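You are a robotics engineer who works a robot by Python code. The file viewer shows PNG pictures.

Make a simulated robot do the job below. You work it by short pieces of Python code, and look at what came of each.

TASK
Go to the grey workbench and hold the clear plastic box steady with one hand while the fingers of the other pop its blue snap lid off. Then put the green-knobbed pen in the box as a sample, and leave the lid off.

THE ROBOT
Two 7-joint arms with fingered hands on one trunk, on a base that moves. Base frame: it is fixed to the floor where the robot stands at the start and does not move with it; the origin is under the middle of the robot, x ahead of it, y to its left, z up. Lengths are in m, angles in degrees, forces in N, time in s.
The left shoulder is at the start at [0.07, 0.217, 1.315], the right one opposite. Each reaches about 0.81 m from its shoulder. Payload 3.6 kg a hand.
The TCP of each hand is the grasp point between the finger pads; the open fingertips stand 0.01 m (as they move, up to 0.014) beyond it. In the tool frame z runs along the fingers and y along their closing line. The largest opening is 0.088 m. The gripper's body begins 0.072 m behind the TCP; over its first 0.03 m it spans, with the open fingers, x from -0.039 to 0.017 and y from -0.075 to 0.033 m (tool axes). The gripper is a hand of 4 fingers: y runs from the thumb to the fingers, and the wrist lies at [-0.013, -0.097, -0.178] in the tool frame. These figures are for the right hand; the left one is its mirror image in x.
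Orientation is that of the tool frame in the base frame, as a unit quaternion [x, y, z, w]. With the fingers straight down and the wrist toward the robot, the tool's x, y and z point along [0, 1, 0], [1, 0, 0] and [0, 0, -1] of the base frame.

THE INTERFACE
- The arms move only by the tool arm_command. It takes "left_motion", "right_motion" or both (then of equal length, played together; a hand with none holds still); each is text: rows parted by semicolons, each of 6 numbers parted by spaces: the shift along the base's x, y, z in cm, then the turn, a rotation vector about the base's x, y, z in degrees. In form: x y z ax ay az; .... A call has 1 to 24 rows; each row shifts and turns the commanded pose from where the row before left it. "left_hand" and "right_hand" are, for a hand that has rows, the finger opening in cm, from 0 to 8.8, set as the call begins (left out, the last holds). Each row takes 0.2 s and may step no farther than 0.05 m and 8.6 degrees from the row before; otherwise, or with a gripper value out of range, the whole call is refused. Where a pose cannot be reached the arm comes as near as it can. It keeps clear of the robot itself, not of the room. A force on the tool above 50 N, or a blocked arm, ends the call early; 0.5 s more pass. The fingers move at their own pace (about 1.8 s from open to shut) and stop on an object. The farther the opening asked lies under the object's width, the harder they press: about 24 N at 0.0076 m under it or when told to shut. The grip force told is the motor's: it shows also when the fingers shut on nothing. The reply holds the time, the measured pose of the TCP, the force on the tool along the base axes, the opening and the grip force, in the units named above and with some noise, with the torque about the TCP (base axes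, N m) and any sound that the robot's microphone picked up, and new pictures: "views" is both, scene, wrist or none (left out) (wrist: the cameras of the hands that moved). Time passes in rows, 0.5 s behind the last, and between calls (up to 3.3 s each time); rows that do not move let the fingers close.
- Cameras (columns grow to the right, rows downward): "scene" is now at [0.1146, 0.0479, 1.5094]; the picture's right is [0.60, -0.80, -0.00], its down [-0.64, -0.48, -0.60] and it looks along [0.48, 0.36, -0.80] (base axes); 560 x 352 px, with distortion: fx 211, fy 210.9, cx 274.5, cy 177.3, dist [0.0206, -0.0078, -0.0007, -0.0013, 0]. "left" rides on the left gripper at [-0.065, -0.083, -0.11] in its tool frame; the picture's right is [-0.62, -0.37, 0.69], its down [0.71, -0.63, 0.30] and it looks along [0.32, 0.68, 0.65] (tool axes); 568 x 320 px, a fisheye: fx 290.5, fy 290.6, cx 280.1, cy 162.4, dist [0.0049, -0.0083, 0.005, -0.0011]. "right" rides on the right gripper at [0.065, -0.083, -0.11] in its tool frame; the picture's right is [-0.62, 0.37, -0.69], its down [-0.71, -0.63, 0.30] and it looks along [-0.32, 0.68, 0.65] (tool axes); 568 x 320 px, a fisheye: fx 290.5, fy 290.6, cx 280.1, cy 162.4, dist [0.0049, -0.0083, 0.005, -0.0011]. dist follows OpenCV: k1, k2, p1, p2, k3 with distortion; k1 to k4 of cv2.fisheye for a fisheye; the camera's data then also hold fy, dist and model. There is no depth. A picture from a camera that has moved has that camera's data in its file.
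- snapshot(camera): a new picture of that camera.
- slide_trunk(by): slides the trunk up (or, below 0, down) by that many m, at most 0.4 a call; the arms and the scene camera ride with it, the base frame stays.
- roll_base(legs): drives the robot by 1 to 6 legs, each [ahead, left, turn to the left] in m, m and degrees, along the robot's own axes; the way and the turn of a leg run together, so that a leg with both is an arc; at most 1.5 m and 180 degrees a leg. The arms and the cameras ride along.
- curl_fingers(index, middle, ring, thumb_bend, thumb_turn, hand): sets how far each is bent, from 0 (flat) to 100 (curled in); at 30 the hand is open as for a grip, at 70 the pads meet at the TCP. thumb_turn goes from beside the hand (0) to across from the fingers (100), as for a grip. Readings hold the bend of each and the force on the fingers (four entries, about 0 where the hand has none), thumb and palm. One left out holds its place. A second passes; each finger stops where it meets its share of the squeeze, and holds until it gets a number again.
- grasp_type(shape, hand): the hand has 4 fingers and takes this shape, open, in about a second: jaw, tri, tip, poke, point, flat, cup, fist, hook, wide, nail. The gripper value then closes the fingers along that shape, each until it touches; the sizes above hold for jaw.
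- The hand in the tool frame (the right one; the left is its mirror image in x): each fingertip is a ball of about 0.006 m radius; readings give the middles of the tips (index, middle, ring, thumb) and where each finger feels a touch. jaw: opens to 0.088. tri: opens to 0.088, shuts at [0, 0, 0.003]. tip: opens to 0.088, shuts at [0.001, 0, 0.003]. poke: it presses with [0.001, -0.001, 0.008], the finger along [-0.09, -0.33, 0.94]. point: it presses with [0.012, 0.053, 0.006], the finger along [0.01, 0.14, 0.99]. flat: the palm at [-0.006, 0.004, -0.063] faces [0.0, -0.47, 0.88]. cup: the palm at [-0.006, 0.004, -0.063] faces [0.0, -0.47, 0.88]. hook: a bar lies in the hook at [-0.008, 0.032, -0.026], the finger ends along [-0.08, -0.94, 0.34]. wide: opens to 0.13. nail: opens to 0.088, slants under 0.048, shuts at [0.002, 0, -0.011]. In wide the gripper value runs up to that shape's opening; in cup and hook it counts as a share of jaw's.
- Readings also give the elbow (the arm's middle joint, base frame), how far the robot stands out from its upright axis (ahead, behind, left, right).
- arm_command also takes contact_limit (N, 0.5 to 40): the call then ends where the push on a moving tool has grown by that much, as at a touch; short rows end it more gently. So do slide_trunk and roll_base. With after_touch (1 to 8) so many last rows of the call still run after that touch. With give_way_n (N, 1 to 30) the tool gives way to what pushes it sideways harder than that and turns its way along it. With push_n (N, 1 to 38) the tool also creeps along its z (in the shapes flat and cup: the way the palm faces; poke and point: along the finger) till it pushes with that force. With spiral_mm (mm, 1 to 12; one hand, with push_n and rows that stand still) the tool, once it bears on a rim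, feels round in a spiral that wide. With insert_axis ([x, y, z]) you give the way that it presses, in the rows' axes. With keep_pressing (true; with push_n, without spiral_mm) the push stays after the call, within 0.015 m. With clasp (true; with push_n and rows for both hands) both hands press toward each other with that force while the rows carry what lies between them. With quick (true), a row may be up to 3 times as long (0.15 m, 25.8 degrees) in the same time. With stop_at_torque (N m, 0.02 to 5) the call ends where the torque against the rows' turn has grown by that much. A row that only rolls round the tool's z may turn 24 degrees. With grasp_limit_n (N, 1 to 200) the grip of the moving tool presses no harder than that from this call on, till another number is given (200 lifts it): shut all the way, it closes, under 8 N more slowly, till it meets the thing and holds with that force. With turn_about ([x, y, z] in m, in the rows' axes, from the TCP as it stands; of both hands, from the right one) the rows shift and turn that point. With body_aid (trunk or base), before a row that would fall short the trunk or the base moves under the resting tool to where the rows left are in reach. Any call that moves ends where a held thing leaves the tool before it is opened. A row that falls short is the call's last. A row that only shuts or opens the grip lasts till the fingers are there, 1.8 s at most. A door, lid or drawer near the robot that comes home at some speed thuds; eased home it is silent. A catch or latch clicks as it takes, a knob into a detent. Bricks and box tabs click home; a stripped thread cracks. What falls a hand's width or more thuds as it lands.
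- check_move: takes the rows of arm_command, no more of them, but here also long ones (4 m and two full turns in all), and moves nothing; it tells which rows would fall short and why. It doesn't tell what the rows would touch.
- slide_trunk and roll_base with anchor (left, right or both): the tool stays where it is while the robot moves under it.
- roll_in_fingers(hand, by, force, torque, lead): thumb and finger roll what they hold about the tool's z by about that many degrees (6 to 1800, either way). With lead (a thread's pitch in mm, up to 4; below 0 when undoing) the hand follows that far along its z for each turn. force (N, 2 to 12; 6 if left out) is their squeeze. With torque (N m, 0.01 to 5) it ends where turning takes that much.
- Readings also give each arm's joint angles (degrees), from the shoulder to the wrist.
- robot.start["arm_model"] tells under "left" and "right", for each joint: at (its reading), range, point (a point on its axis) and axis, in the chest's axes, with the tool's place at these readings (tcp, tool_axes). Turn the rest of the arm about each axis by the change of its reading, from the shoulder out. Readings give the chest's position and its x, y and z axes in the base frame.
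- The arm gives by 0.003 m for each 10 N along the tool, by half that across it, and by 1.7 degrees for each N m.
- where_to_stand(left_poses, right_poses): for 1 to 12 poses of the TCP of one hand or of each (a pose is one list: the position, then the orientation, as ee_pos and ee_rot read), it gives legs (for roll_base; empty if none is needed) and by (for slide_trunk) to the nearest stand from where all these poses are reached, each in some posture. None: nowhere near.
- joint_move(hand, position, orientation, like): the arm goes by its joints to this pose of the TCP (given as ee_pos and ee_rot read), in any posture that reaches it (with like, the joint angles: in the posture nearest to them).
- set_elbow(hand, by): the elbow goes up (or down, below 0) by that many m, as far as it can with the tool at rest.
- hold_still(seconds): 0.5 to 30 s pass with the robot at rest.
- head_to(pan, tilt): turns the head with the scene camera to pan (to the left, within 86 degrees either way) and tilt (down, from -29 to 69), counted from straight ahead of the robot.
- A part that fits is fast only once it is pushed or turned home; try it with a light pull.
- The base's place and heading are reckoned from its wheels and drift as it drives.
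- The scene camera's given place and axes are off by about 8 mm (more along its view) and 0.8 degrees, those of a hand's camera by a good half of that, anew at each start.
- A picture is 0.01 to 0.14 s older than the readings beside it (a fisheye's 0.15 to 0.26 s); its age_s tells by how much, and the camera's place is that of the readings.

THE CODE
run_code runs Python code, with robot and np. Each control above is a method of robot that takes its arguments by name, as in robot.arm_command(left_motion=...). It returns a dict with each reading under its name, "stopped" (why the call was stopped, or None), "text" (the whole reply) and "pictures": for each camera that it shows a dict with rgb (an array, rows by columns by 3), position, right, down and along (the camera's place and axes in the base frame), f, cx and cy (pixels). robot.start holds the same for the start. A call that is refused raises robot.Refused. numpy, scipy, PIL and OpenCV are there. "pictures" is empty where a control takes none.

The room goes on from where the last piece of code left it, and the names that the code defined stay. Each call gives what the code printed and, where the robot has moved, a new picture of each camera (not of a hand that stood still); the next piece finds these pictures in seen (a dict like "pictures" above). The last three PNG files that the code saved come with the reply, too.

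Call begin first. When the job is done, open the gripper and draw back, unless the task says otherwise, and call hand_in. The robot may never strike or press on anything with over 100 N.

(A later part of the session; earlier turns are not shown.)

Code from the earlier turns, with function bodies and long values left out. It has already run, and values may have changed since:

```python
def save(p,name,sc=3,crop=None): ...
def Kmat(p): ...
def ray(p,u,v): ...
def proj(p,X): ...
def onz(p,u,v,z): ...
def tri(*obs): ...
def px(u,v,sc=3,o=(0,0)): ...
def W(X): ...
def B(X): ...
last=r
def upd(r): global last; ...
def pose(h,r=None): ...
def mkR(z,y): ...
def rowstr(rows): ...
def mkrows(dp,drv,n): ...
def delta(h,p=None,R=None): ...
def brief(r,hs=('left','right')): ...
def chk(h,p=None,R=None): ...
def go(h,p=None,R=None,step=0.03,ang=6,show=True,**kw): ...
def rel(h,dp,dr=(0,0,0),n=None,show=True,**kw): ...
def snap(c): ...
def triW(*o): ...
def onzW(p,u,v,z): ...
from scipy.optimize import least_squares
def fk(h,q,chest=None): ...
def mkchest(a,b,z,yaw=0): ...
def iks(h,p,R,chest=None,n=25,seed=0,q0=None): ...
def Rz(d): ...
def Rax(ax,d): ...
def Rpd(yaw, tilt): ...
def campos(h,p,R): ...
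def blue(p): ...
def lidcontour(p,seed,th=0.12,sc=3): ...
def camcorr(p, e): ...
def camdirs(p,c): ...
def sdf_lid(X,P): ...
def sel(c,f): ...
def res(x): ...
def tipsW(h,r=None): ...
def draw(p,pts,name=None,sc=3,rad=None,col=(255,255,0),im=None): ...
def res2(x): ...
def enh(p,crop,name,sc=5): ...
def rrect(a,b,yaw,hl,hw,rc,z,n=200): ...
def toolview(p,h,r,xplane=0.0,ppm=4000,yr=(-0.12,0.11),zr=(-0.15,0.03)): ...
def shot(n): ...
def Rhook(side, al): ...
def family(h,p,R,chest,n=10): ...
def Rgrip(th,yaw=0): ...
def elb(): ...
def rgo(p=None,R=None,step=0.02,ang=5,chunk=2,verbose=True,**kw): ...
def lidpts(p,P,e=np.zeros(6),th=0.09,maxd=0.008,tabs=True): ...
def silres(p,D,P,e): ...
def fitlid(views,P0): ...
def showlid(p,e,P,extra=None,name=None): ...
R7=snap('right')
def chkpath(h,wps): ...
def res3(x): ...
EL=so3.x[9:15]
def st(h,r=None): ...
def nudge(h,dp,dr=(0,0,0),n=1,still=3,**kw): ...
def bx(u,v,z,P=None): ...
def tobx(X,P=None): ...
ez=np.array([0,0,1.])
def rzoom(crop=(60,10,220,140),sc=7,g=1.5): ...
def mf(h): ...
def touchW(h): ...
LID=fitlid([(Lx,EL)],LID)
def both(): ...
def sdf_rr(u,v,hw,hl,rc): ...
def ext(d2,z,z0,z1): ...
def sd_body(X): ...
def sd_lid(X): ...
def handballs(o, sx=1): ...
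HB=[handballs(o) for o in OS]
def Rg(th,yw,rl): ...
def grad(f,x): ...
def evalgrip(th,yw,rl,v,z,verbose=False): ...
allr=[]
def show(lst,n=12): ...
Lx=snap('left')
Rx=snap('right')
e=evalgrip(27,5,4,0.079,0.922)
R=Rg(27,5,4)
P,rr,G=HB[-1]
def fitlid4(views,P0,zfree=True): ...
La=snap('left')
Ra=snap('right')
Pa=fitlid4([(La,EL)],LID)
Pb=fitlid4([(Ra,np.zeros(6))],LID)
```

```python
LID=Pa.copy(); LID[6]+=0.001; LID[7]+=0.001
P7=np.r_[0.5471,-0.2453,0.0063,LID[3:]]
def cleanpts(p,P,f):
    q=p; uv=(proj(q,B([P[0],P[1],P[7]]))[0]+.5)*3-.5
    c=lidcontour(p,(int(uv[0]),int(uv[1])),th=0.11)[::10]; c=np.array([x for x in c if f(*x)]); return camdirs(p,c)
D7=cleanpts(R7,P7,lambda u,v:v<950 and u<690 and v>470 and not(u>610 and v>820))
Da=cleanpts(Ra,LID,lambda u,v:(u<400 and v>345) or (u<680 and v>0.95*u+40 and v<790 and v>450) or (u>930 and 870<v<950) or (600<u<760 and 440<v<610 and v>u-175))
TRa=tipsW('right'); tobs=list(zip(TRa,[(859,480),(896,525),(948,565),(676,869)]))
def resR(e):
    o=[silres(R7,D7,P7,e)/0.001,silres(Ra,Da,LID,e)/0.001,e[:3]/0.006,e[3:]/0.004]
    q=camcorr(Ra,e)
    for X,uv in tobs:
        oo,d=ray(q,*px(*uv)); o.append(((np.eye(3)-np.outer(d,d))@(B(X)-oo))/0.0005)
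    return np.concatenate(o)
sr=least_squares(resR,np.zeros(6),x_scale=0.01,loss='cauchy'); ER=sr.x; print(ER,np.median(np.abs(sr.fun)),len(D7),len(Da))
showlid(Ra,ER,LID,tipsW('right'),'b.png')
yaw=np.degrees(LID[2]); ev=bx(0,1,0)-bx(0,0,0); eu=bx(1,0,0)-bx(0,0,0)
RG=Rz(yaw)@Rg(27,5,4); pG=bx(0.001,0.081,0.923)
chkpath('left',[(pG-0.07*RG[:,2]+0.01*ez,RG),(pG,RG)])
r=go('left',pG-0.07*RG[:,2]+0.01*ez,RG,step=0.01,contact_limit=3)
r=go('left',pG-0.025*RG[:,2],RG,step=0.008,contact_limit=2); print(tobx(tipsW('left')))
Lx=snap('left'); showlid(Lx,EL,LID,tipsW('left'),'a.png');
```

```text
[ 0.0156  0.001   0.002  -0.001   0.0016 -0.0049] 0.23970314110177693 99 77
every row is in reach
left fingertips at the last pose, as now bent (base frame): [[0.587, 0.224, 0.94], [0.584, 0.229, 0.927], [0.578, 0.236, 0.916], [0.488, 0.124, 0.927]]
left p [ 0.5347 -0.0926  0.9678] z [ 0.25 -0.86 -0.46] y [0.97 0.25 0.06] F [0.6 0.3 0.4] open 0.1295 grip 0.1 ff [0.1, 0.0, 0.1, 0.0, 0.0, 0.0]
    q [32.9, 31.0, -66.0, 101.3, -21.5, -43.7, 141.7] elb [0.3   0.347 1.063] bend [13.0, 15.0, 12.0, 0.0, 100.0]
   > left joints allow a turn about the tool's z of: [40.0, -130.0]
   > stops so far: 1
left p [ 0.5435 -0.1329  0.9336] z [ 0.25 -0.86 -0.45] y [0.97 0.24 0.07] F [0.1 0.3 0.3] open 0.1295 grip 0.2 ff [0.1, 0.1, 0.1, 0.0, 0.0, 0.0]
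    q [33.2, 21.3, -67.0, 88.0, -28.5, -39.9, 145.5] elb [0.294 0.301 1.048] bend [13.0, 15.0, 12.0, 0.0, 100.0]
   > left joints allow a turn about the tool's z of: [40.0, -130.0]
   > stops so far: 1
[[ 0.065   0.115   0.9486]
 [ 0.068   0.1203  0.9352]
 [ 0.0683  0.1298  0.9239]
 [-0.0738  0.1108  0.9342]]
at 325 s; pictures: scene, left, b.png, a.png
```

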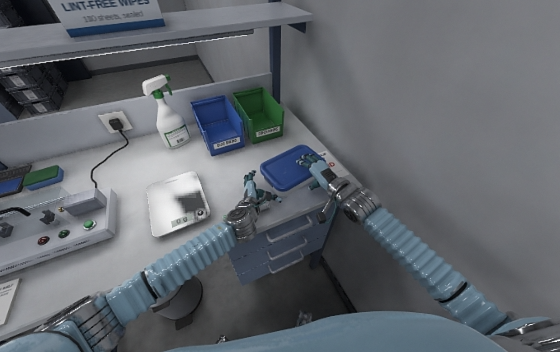

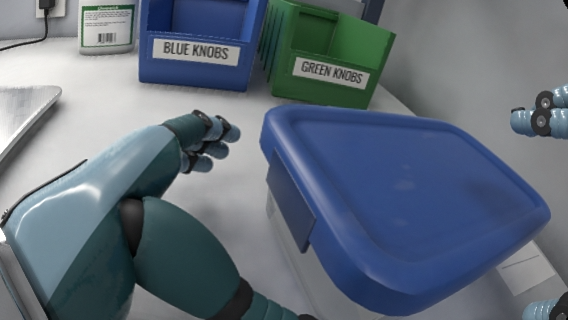

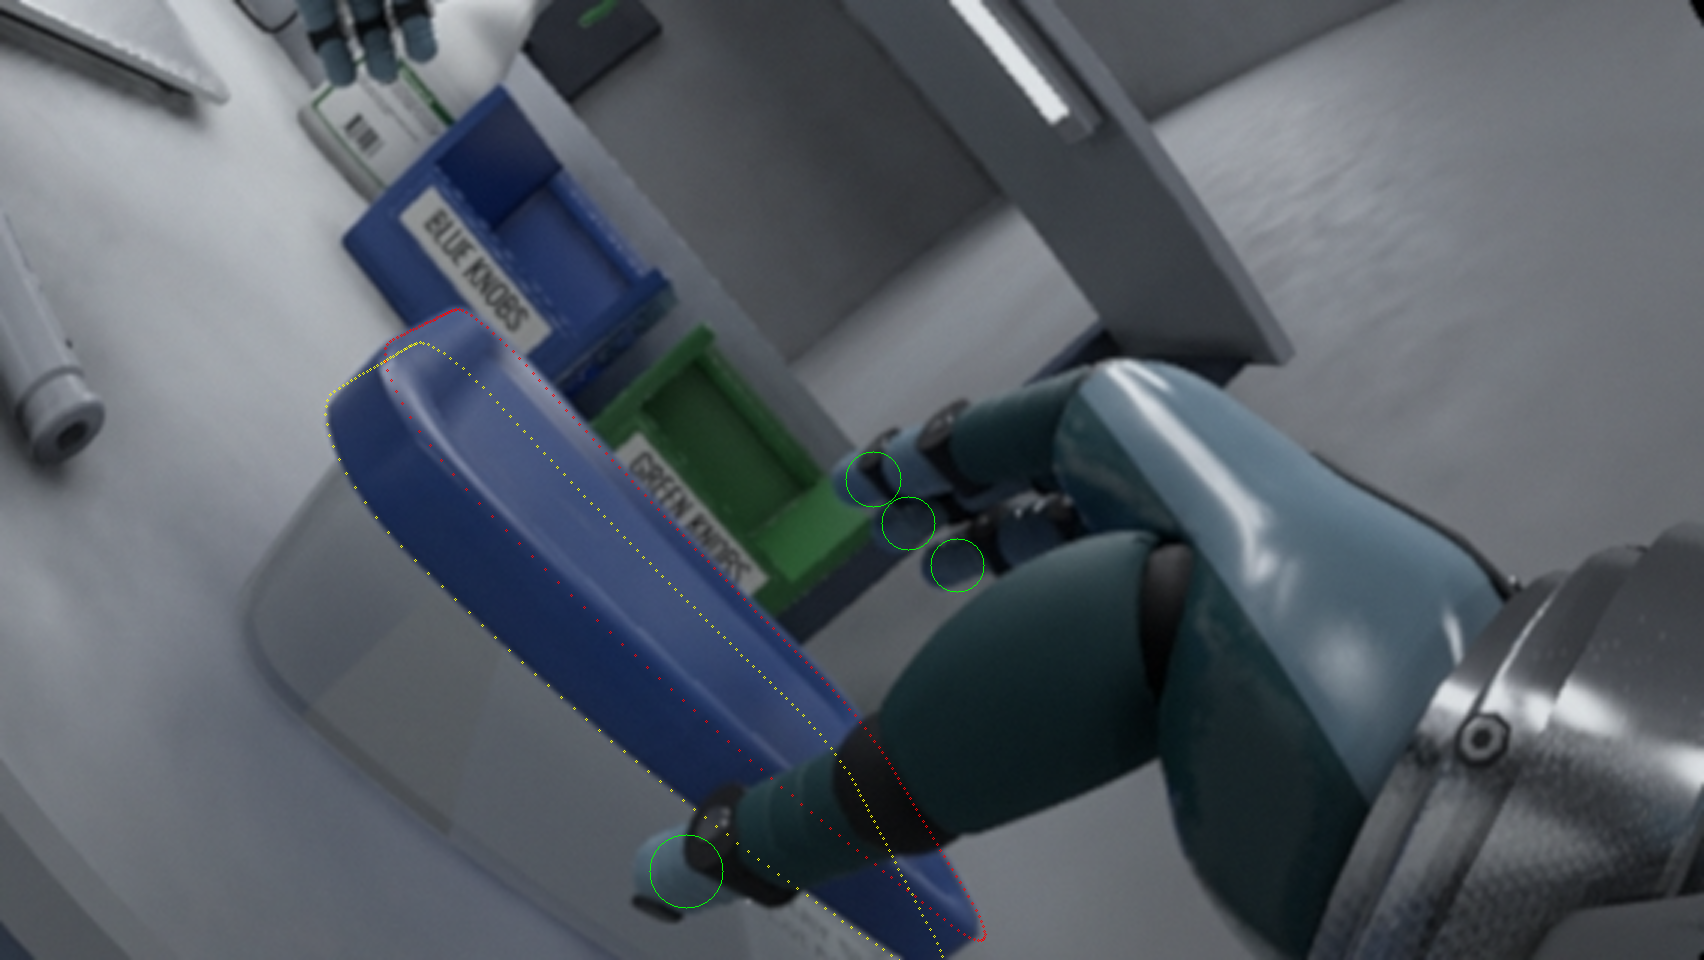

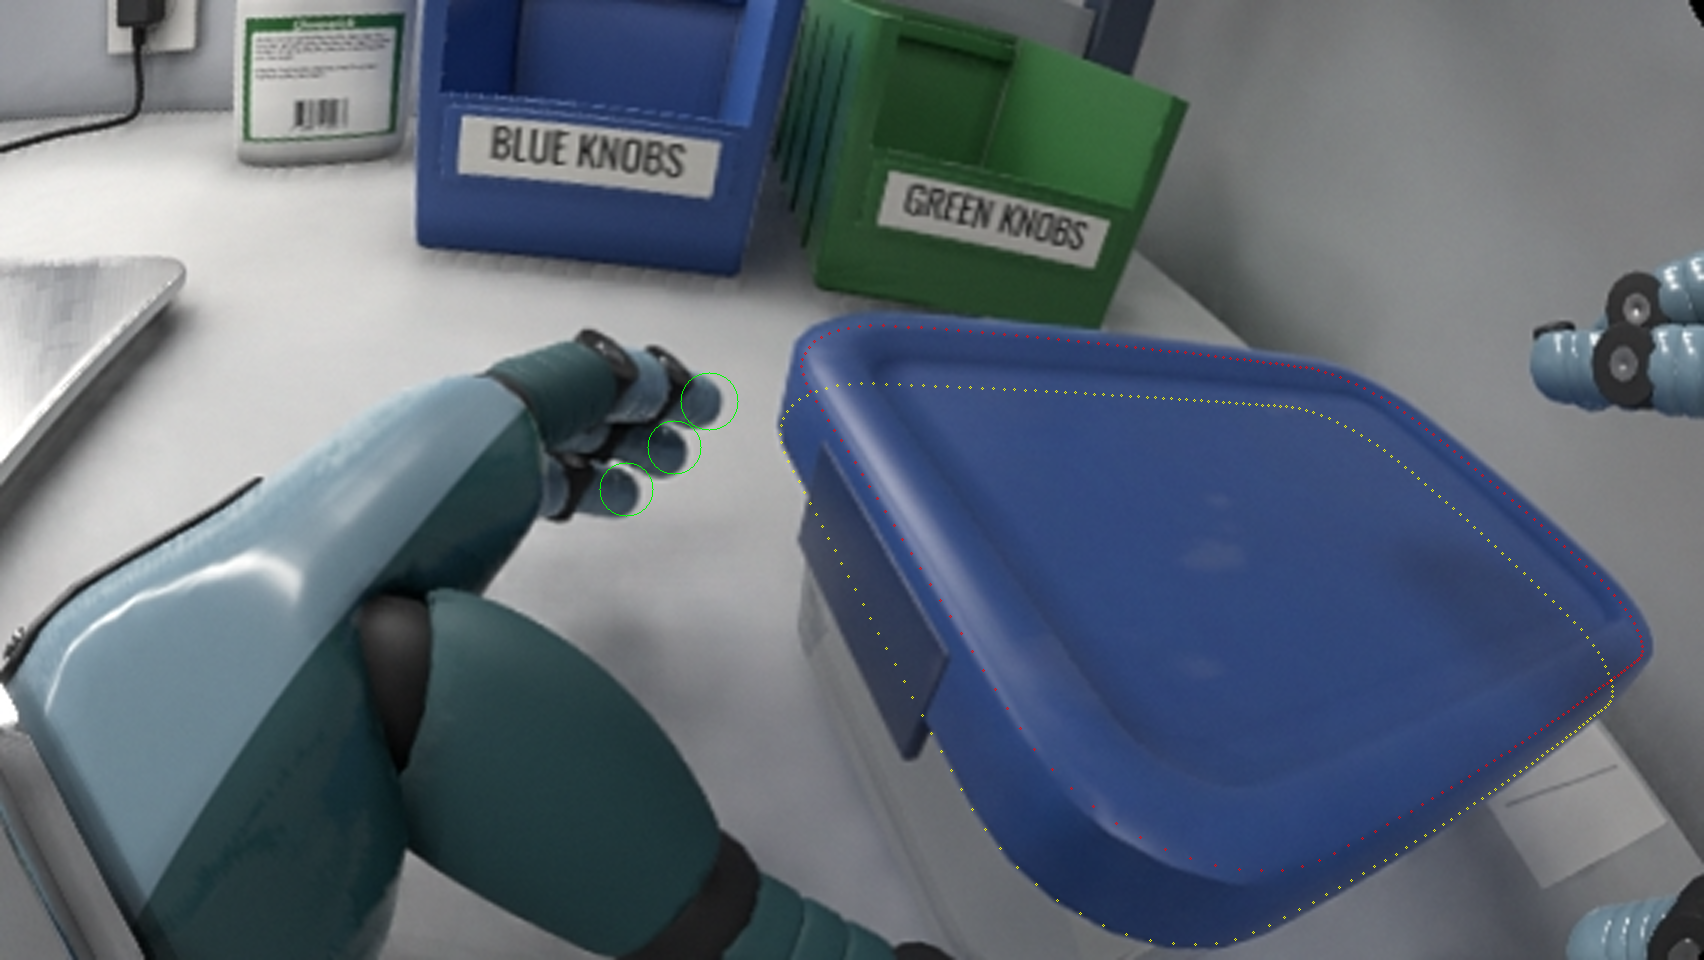

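```python
def lst():
    t=tobx(tipsW('left')); print('   F',mf('left').round(1),'open',last['left_opening'],'grip',last['left_grip_force'],'idx',t[0],'thumb',t[3])
for i in range(5):
    r=nudge('left',0.005*RG[:,2],n=2,still=1); 
    if max(r['left_finger forces'])>0.5: break
lst(); print(touchW('left'))
for op in(12.3,11.8,11.3):
    r=nudge('left',[0,0,0],still=4,left_hand=op); lst(); print(touchW('left'))
    if min(r['left_finger forces'][4],max(r['left_finger forces'][:3]))>2: break
Lx=snap('left'); showlid(Lx,EL,LID,tipsW('left'),'a.png'); Rx=snap('right'); showlid(Rx,ER,LID,tipsW('left'),'b.png');
```

```text
left [ 0.5436 -0.1367  0.9316] F [-0.   0.1 -0.6] ff [0.0, 0.1, 0.0, 0.0, 0.0, 0.0] bend [13.0, 15.0, 12.0, 0.0, 100.0] [] 
left [ 0.5458 -0.1411  0.9299] F [1.5 0.7 0.2] ff [0.0, 0.0, 0.1, 0.0, 0.0, 0.1] bend [13.0, 15.0, 12.0, 0.0, 100.0] [] 
left [ 0.5471 -0.1461  0.9275] F [0.6 1.1 0.3] ff [0.1, 0.1, 0.1, 0.0, 0.0, 0.1] bend [13.0, 15.0, 12.0, 0.0, 100.0] [] 
left [ 0.5489 -0.1506  0.9258] F [-0.1 -1.  -0.7] ff [0.0, 0.0, 0.0, 0.1, 0.0, 0.0] bend [13.0, 15.0, 12.0, 0.0, 100.0] [] 
left [ 0.5484 -0.1537  0.9235] F [ 0.5 -0.4 -0.6] ff [0.1, 0.0, 0.1, 0.1, 0.1, 0.0] bend [13.0, 15.0, 12.0, 0.0, 100.0] [] 
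   F [ 0.5 -0.4 -0.6] open 0.1295 grip 0.1 idx [0.0658 0.0936 0.9385] thumb [-0.073   0.0894  0.9241]
[]
left [ 0.5484 -0.1534  0.9237] F [ 0.5  0.5 -0.5] ff [0.0, 0.0, 0.0, 0.0, 0.0, 0.0] bend [17.0, 18.0, 15.0, 0.0, 100.0] [] 
   F [ 0.  -0.2  0.1] open 0.1227 grip 0.1 idx [0.0633 0.091  0.9364] thumb [-0.0704  0.0862  0.9234]
[]
left [ 0.5483 -0.1534  0.9237] F [ 0.3  0.3 -1. ] ff [0.0, 0.0, 0.1, 0.0, 0.2, 0.0] bend [19.0, 20.0, 17.0, 0.0, 100.0] [] 
   F [ 0.1  0.1 -0.1] open 0.1178 grip 0.1 idx [0.061  0.0891 0.9357] thumb [-0.0672  0.0847  0.9217]
[]
left [ 0.5484 -0.1534  0.9237] F [ 0.4  0.2 -0.2] ff [0.1, 0.0, 0.0, 0.0, 0.1, 0.1] bend [21.0, 22.0, 19.0, 0.0, 100.0] [] 
   F [-0.1 -0.  -0.1] open 0.113 grip 0.1 idx [0.0596 0.0878 0.935 ] thumb [-0.0649  0.0845  0.9223]
[]
at 333 s; pictures: scene, left, a.png, b.png
```

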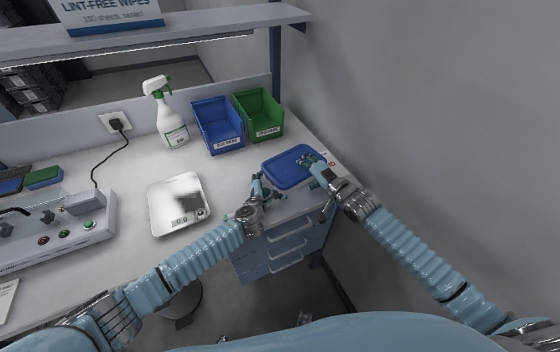

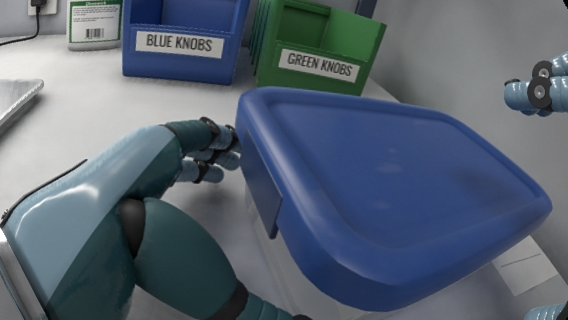

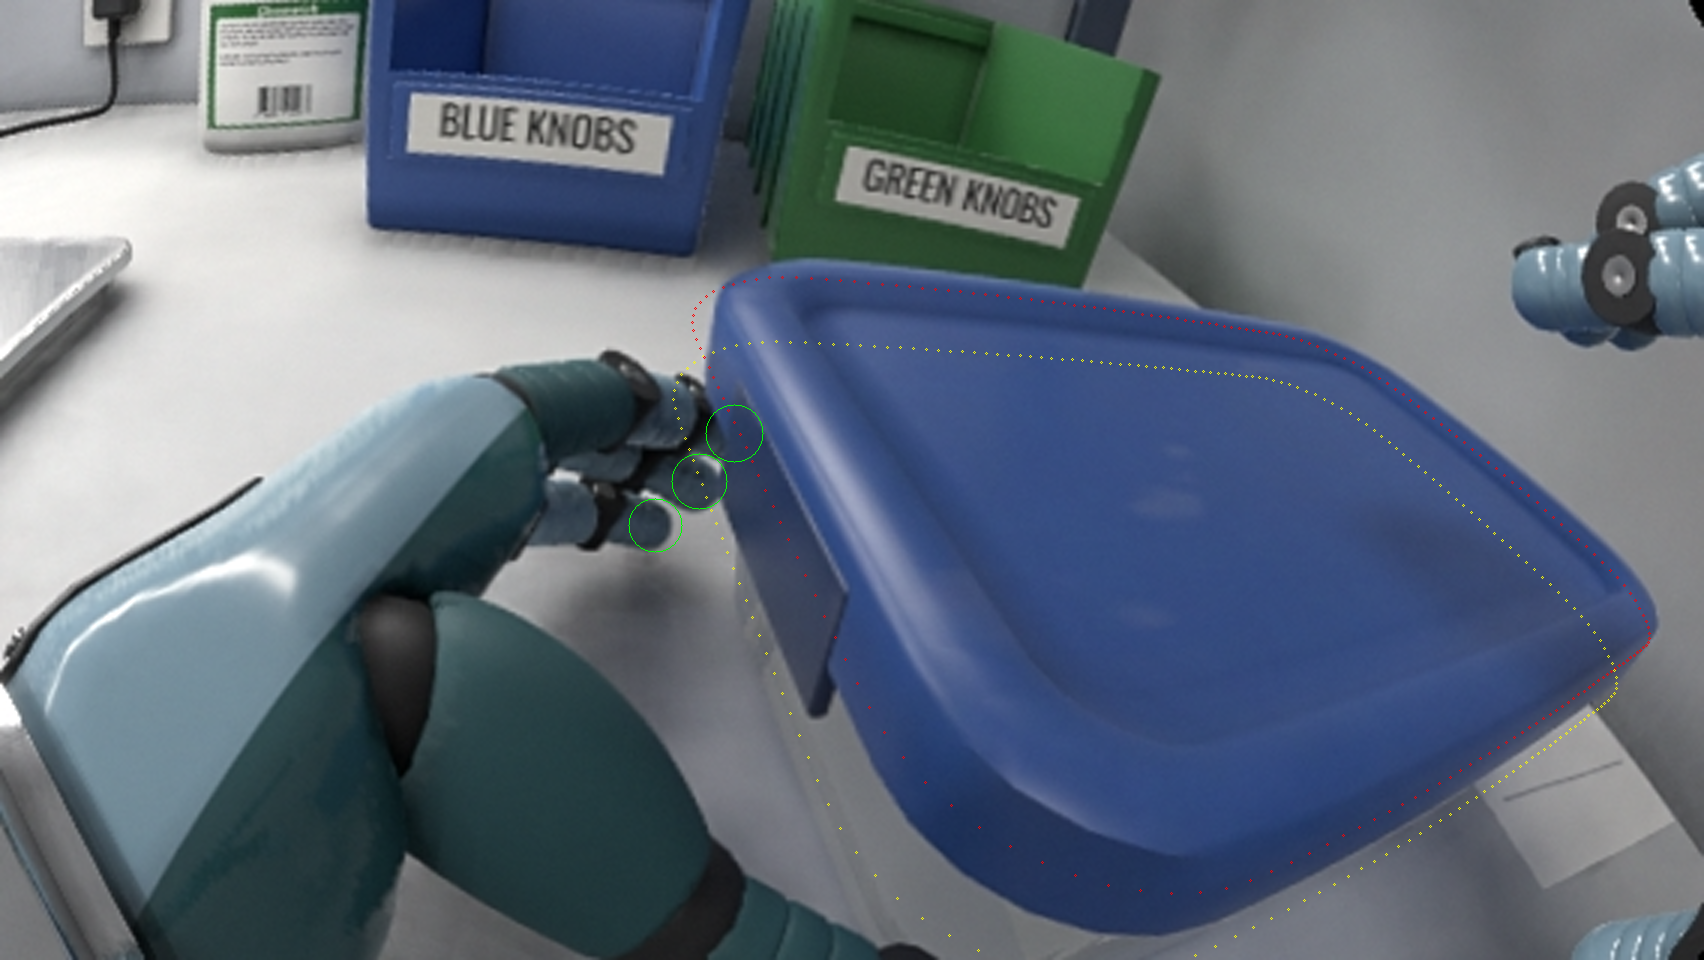

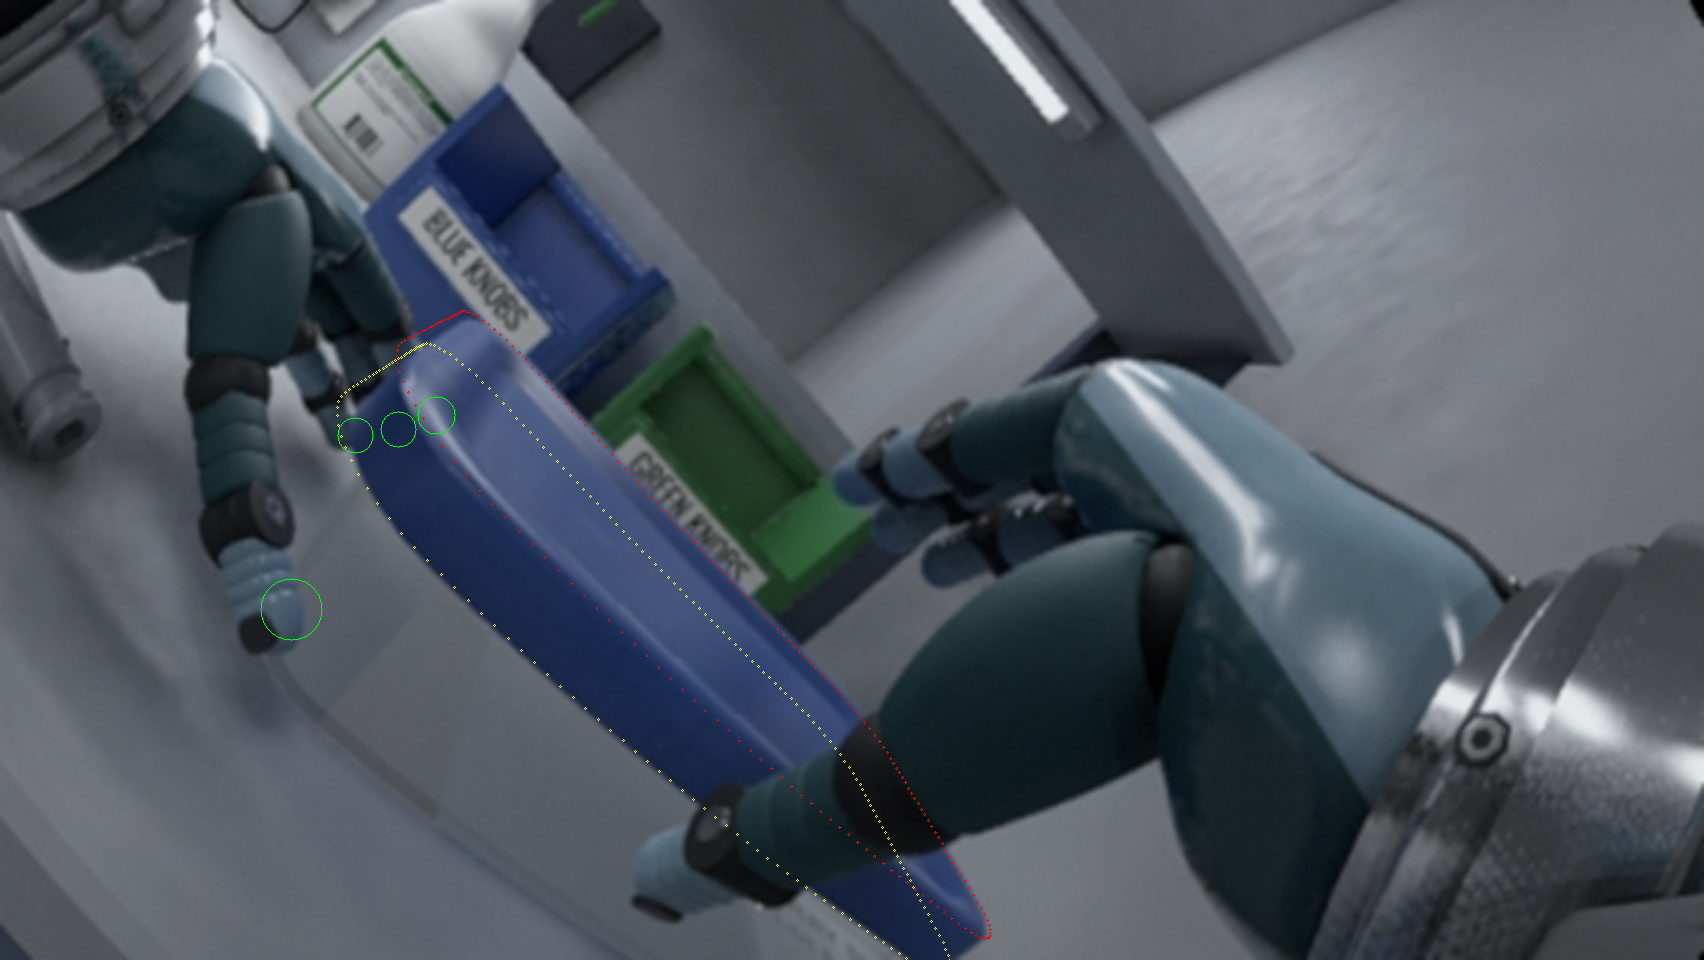

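```python
for op in(10.9,10.5):
    r=nudge('left',[0,0,0],still=4,left_hand=op); lst(); print(touchW('left'))
Lx=snap('left'); Rx=snap('right'); Pn=fitlid4([(Lx,EL),(Rx,ER)],LID)
showlid(Lx,EL,Pn,tipsW('left'),'a.png'); showlid(Rx,ER,Pn,tipsW('left'),'b.png'); print(tobx(tipsW('left'),Pn))
```

```text
left [ 0.5483 -0.1535  0.9237] F [0.9 0.3 0.2] ff [0.0, 0.1, 0.0, 0.1, 0.1, 0.0] bend [23.0, 23.0, 21.0, 0.0, 100.0] [] 
   F [ 0.  -0.   0.1] open 0.1088 grip 0.1 idx [0.0573 0.0862 0.9341] thumb [-0.0635  0.082   0.922 ]
[]
left [ 0.5484 -0.1535  0.9236] F [-0.8  0.8  0.2] ff [0.0, 0.0, 0.1, 0.1, 0.1, 0.0] bend [24.0, 25.0, 23.0, 0.0, 100.0] [] 
   F [ 0.2  0.1 -0.3] open 0.1056 grip 0.1 idx [0.0551 0.0853 0.9329] thumb [-0.0612  0.0824  0.9217]
[]
lid [ 0.5694 -0.2387  0.1958 -0.0008] rms mm 1.6086406349640607 339
[[ 0.053   0.0911  0.9329]
 [ 0.0538  0.0964  0.9208]
 [ 0.0553  0.1055  0.9095]
 [-0.0633  0.0884  0.9217]]
at 336 s; pictures: scene, left, a.png, b.png
```

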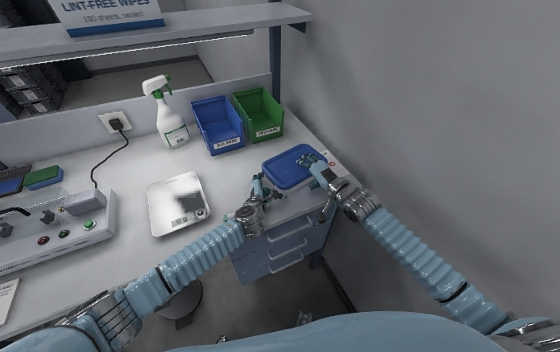

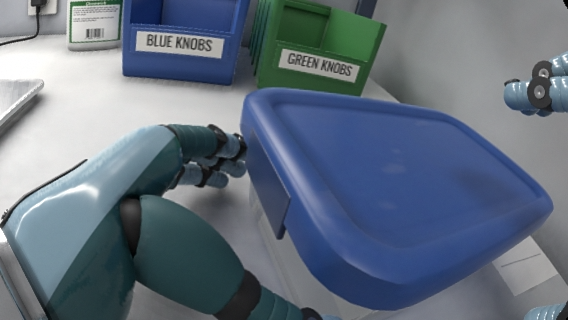

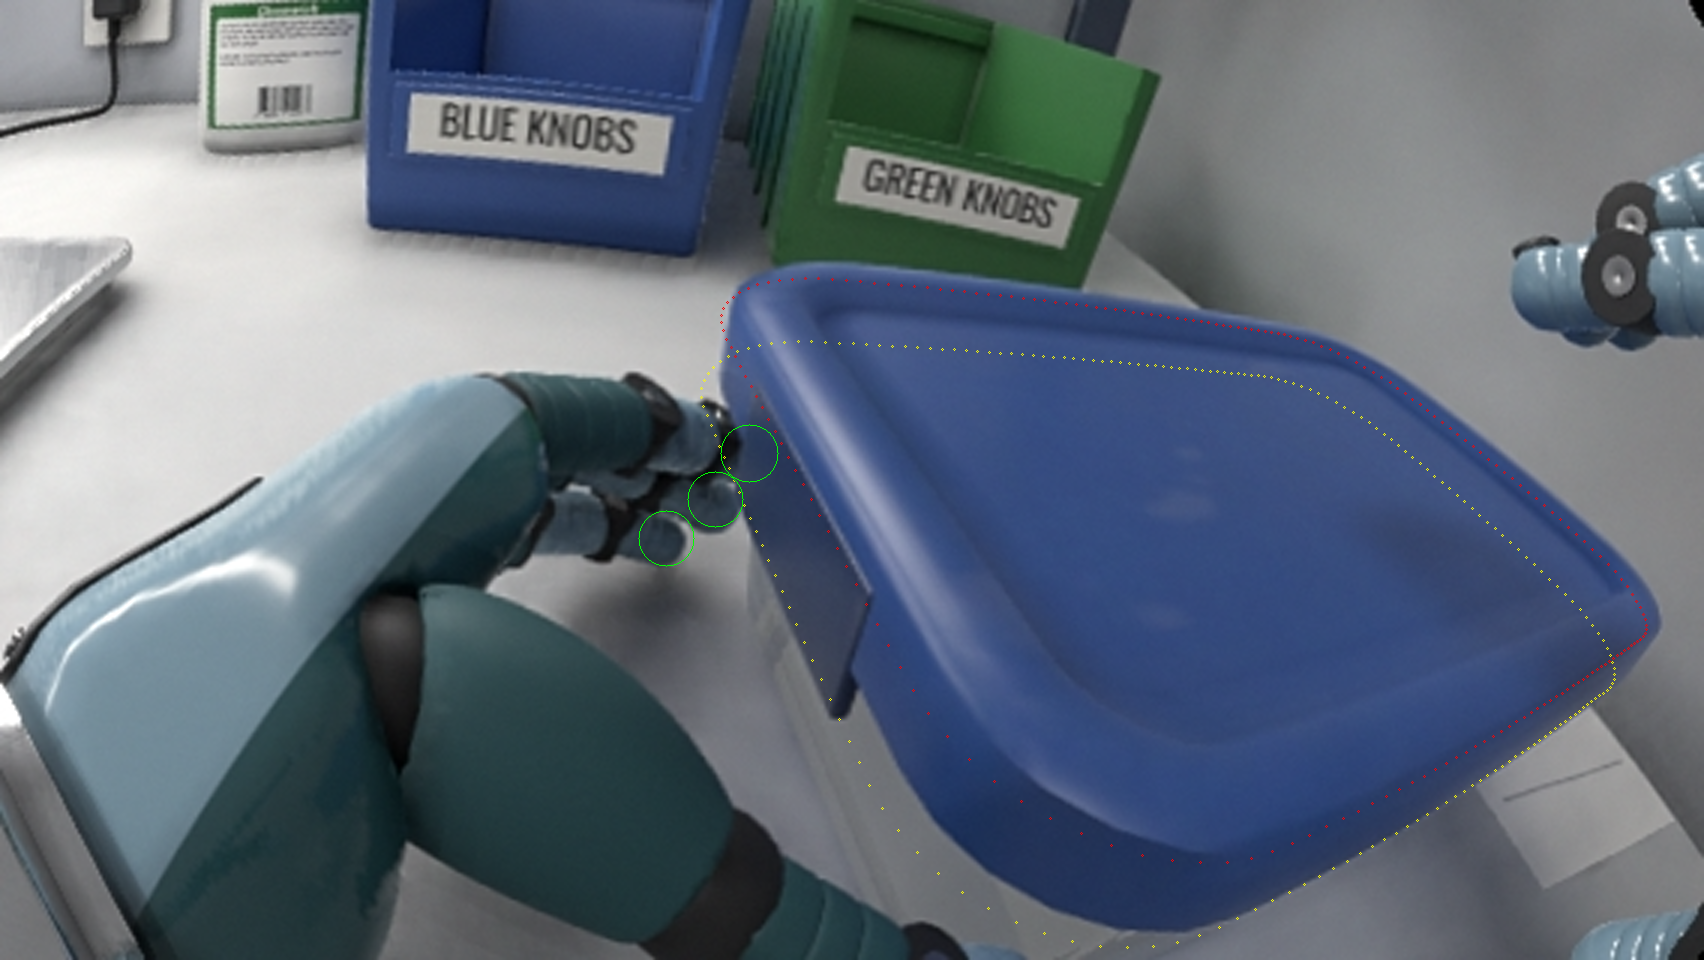

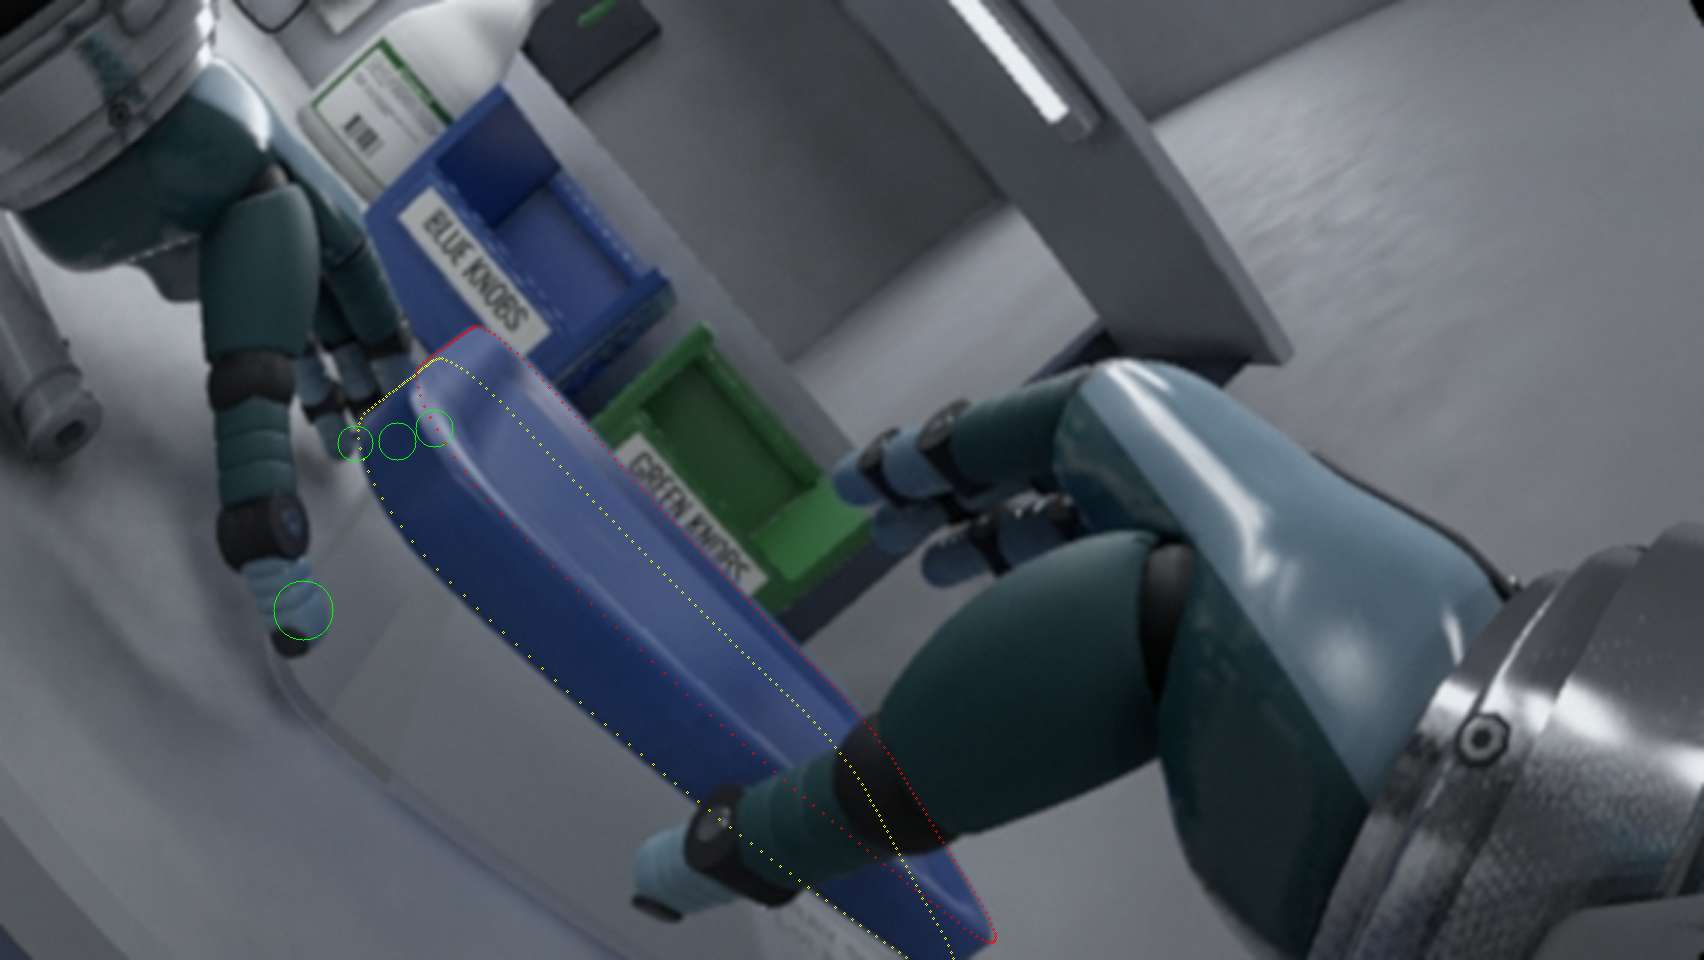

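```python
LID[:3]=Pn[:3]; yaw=np.degrees(LID[2]); ev=bx(0,1,0)-bx(0,0,0); eu=bx(1,0,0)-bx(0,0,0)
r=nudge('left',[0,0,0],still=4,left_hand=13)
Rh=Rpd(8,40); r=nudge('right',[0,0,0],still=3,right_hand=7.0); tf=np.array(last['right_fingertips'][1])
r=rgo(bx(-0.015,-0.015,1.0)-Rh@tf,Rh,step=0.01)
r=rgo(bx(-0.012,-0.015,0.978)-Rh@tf,Rh,step=0.008,contact_limit=2); print(tobx(tipsW('right')))
for i in range(10):
    r=nudge('right',[0,0,-0.002],n=1,still=2)
    if mf('right')[2]>7: break
def fb(h): f=mf(h); return np.array([f@eu,f@ev,f[2]]).round(1)
for i in range(6):
    r=nudge('right',0.002*ev,n=1,still=2); print('   R',fb('right'),'L',fb('left'),'Lff',r['left_finger forces'],tobx(tipsW('right'))[1])
    if np.linalg.norm(fb('left'))>2: break
```

```text
left [ 0.5483 -0.1534  0.9236] F [ 0.  -0.5 -0.2] ff [0.0, 0.0, 0.0, 0.0, 0.1, 0.0] bend [14.0, 16.0, 12.0, 0.0, 100.0] [] 
right [ 0.4919 -0.2331  0.9916] F [0.9 0.3 0.7] ff [0.0, 0.1, 0.0, 0.0, 0.0, 0.0] bend [38.0, 38.0, 38.0, 37.0, 99.0] [] 
elbow b: [-0.326, -0.336, ('set', -0.289)]
right p [ 0.5214 -0.2511  0.975 ] z [ 0.63  0.09 -0.77] y [0.76 0.1  0.64] F [-0.5  0.3 -0.3] open 0.0713 grip 0.0 ff [0.1, 0.0, 0.0, 0.0, 0.0, 0.0]
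    q [2.8, 30.6, -12.4, 104.0, 44.6, -22.2, -13.9] elb [ 0.012 -0.289  1.026] bend [38.0, 38.0, 38.0, 37.0, 99.0]
   > stops so far: 1
elbow b: [-0.295, -0.292]
right p [ 0.5267 -0.2532  0.9538] z [ 0.64  0.09 -0.77] y [0.76 0.1  0.64] F [-0.1 -0.4  0.3] open 0.0713 grip 0.2 ff [0.0, 0.0, 0.1, 0.0, 0.1, 0.0]
    q [4.0, 31.3, -15.3, 99.9, 46.7, -18.1, -15.7] elb [ 0.017 -0.292  1.028] bend [38.0, 38.0, 38.0, 37.0, 99.0]
   > right joints allow a turn about the tool's z of: [20.0, -10.0]
   > stops so far: 1
[[-0.0111 -0.0028  0.9766]
 [-0.0118 -0.0174  0.9778]
 [-0.0148 -0.0313  0.9799]
 [-0.0738 -0.0045  0.9246]]
right [ 0.5264 -0.2526  0.9527] F [ 0.5 -0.5  0.6] ff [0.0, 0.0, 0.1, 0.0, 0.1, 0.0] bend [38.0, 38.0, 38.0, 37.0, 99.0] [] 
right [ 0.528  -0.254   0.9504] F [ 0.   0.4 -0.4] ff [0.1, 0.0, 0.0, 0.0, 0.0, 0.0] bend [38.0, 38.0, 38.0, 37.0, 99.0] [] 
right [ 0.5256 -0.2526  0.9489] F [ 0.1  0.1 -0.6] ff [0.0, 0.1, 0.0, 0.1, 0.1, 0.0] bend [38.0, 38.0, 38.0, 37.0, 99.0] [] 
right [ 0.5264 -0.2525  0.9469] F [0.3 0.3 0.3] ff [0.7, 0.3, 0.1, 0.1, 0.0, 0.0] bend [38.0, 38.0, 38.0, 37.0, 99.0] [] 
right [ 0.5265 -0.2534  0.947 ] F [ 0.4 -0.6  3.2] ff [1.0, 2.0, 0.0, 0.0, 0.0, 0.0] bend [38.0, 37.0, 38.0, 37.0, 99.0] [] 
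right [ 0.5268 -0.2534  0.9468] F [ 0.5 -0.9  4.8] ff [1.6, 2.7, 0.0, 0.0, 0.0, 0.0] bend [38.0, 38.0, 38.0, 37.0, 99.0] [] 
right [ 0.5265 -0.2538  0.9451] F [0.4 0.5 8.4] ff [3.2, 4.1, 0.0, 0.1, 0.0, 0.0] bend [38.0, 38.0, 38.0, 37.0, 99.0] [] 
right [ 0.5265 -0.2534  0.9447] F [-0.8 -0.1  9.4] ff [3.9, 5.4, 0.0, 0.0, 0.0, 0.0] bend [38.0, 37.0, 38.0, 37.0, 99.0] [] 
right [ 0.5263 -0.2533  0.9449] F [ 1.6 -1.9  9.3] ff [3.9, 5.8, 0.1, 0.1, 0.0, 0.0] bend [38.0, 37.0, 38.0, 37.0, 99.0] [] 
   R [ 0.7 -2.1  9.6] L [-0.4 -0.3 -0.1] Lff [0.1, 0.0, 0.0, 0.0, 0.1, 0.0] [-0.0132 -0.0172  0.9704]
right [ 0.5264 -0.2503  0.945 ] F [ 0.7 -2.3  9.3] ff [4.2, 5.4, 0.0, 0.0, 0.0, 0.0] bend [39.0, 38.0, 38.0, 37.0, 99.0] [] 
   R [ 0.3 -2.1  9.5] L [ 0.  -0.1 -0.1] Lff [0.1, 0.0, 0.0, 0.0, 0.0, 0.0] [-0.0129 -0.013   0.9699]
right [ 0.5246 -0.2476  0.9451] F [ 1.2 -1.7 10.4] ff [5.6, 4.3, 0.0, 0.0, 0.0, 0.0] bend [38.0, 38.0, 38.0, 37.0, 99.0] [] 
   R [ 0.6 -1.9  9.8] L [-0.1  0.1 -0.1] Lff [0.0, 0.1, 0.0, 0.0, 0.0, 0.0] [-0.0143 -0.0102  0.97  ]
right [ 0.5245 -0.2465  0.9451] F [-0.2 -1.9  9.9] ff [3.1, 6.4, 0.1, 0.0, 0.1, 0.0] bend [39.0, 38.0, 38.0, 37.0, 99.0] [] 
   R [-0.  -2.2  9.5] L [0.4 0.1 0.1] Lff [0.1, 0.0, 0.0, 0.1, 0.0, 0.1] [-0.0128 -0.0112  0.9692]
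right [ 0.5249 -0.2462  0.9452] F [ 0.9 -2.1  8.4] ff [2.7, 6.1, 0.0, 0.0, 0.0, 0.0] bend [39.0, 38.0, 38.0, 37.0, 99.0] [] 
   R [ 0.4 -3.   9.2] L [-0.4  0.5 -0. ] Lff [0.0, 0.1, 0.1, 0.0, 0.0, 0.0] [-0.0133 -0.0094  0.9707]
right [ 0.5245 -0.2429  0.9446] F [ 0.  -2.5  9.8] ff [5.0, 4.7, 0.1, 0.0, 0.0, 0.0] bend [37.0, 38.0, 38.0, 37.0, 99.0] [] 
   R [-0.5 -2.6  9.7] L [-0.4 -0.2  0.1] Lff [0.0, 0.0, 0.0, 0.0, 0.0, 0.0] [-0.0132 -0.0062  0.9702]
at 355 s; pictures: scene, right, left
```

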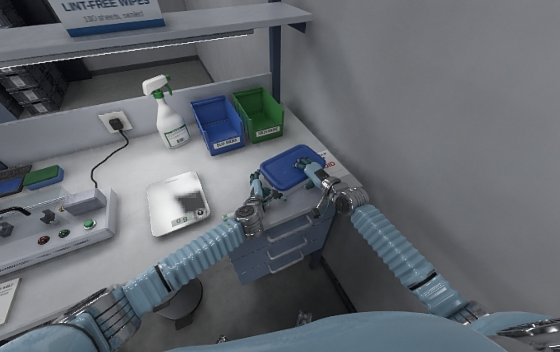

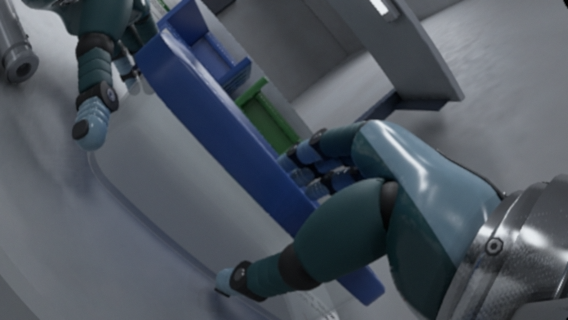

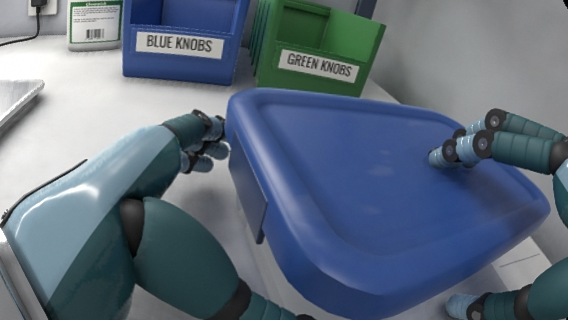

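```python
for i in range(9):
    r=nudge('right',0.002*ev,n=1,still=2); print('   R',fb('right'),'L',fb('left'),'Lff',r['left_finger forces'],tobx(tipsW('right'))[1])
    if abs(fb('right')[1])>8.5: break
print(touchW('left'))
Lx=snap('left'); Pn=fitlid4([(Lx,EL)],np.r_[bx(0,0.015,0)[:2],LID[2:]]); showlid(Lx,EL,Pn,tipsW('left'),'a.png'); print(tobx(tipsW('left'),Pn))
```

```text
right [ 0.5233 -0.2417  0.9455] F [ 0.3 -3.3 10.1] ff [3.4, 6.1, 0.0, 0.0, 0.0, 0.0] bend [38.0, 38.0, 38.0, 37.0, 99.0] [] 
   R [ 0.2 -3.5  9.5] L [-0.   0.3 -0. ] Lff [0.0, 0.1, 0.0, 0.1, 0.0, 0.0] [-0.0141 -0.0047  0.9711]
right [ 0.5241 -0.2393  0.9463] F [ 1.3 -2.8  9.6] ff [3.2, 5.8, 0.0, 0.1, 0.0, 0.0] bend [39.0, 38.0, 38.0, 37.0, 99.0] [] 
   R [ 0.4 -3.6  9.4] L [-0.4 -0.1 -0.1] Lff [0.0, 0.0, 0.1, 0.0, 0.0, 0.1] [-0.0129 -0.0026  0.9719]
right [ 0.5226 -0.2378  0.9463] F [ 0.7 -2.7  9.4] ff [3.1, 5.9, 0.0, 0.0, 0.1, 0.0] bend [38.0, 38.0, 38.0, 37.0, 99.0] [] 
   R [ 0.2 -2.5  9. ] L [-0.1  0.1  0.2] Lff [0.0, 0.0, 0.1, 0.0, 0.0, 0.1] [-0.014  -0.0008  0.9719]
right [ 0.5231 -0.2351  0.9448] F [ 0.6 -1.9  9.2] ff [3.8, 5.5, 0.0, 0.0, 0.1, 0.0] bend [38.0, 38.0, 38.0, 37.0, 99.0] [] 
   R [ 0.6 -2.7  9. ] L [ 0.6  0.2 -0.3] Lff [0.1, 0.0, 0.1, 0.0, 0.0, 0.0] [-0.013   0.0019  0.9704]
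right [ 0.5228 -0.2326  0.945 ] F [ 0.8 -3.7  9.7] ff [2.7, 6.9, 0.0, 0.0, 0.0, 0.0] bend [38.0, 38.0, 38.0, 37.0, 99.0] [] 
   R [-0.5 -3.2  9.3] L [ 0.2  0.3 -0.1] Lff [0.0, 0.0, 0.0, 0.0, 0.0, 0.1] [-0.0128  0.0043  0.9706]
right [ 0.5207 -0.2321  0.945 ] F [ 1.1 -2.9  9.6] ff [2.6, 7.1, 0.0, 0.0, 0.0, 0.0] bend [38.0, 38.0, 38.0, 37.0, 99.0] [] 
   R [ 0.3 -3.2  9.8] L [ 0.   0.3 -0.2] Lff [0.3, 0.1, 0.0, 0.1, 0.1, 0.0] [-0.0147  0.0052  0.9706]
right [ 0.5217 -0.2304  0.9456] F [ 1.9 -4.4 10.5] ff [3.0, 7.0, 0.0, 0.0, 0.0, 0.0] bend [38.0, 38.0, 38.0, 37.0, 99.0] [] 
   R [ 0.8 -4.   9.4] L [0.1 0.8 0.6] Lff [1.0, 0.0, 0.1, 0.1, 0.1, 0.0] [-0.0134  0.0067  0.9711]
right [ 0.5216 -0.2296  0.9453] F [ 0.9 -3.2 10.3] ff [3.4, 6.6, 0.1, 0.1, 0.0, 0.0] bend [38.0, 38.0, 38.0, 37.0, 99.0] [] 
   R [ 0.3 -5.  10. ] L [0.6 1.6 0. ] Lff [1.6, 0.1, 0.1, 0.0, 0.1, 0.0] [-0.0125  0.0075  0.9697]
right [ 0.5204 -0.2278  0.9448] F [ 2.7 -3.9  8.7] ff [3.5, 5.8, 0.0, 0.0, 0.0, 0.0] bend [39.0, 39.0, 38.0, 37.0, 99.0] [] 
   R [ 0.1 -5.5  9.5] L [0.6 2.6 0. ] Lff [2.4, 0.0, 0.0, 0.1, 0.0, 0.1] [-0.0138  0.0088  0.9698]
[(array([0.0401, 0.1228, 0.9548]), array([-0.0246,  0.0229,  0.0161])), None, None, None]
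lid [ 0.5659 -0.2187  0.1563  0.0008] rms mm 1.1823455115270818 145
[[ 0.061   0.0822  0.9387]
 [ 0.0602  0.0886  0.9255]
 [ 0.0619  0.0971  0.9145]
 [-0.0803  0.0728  0.9252]]
at 363 s; pictures: scene, right, a.png
```

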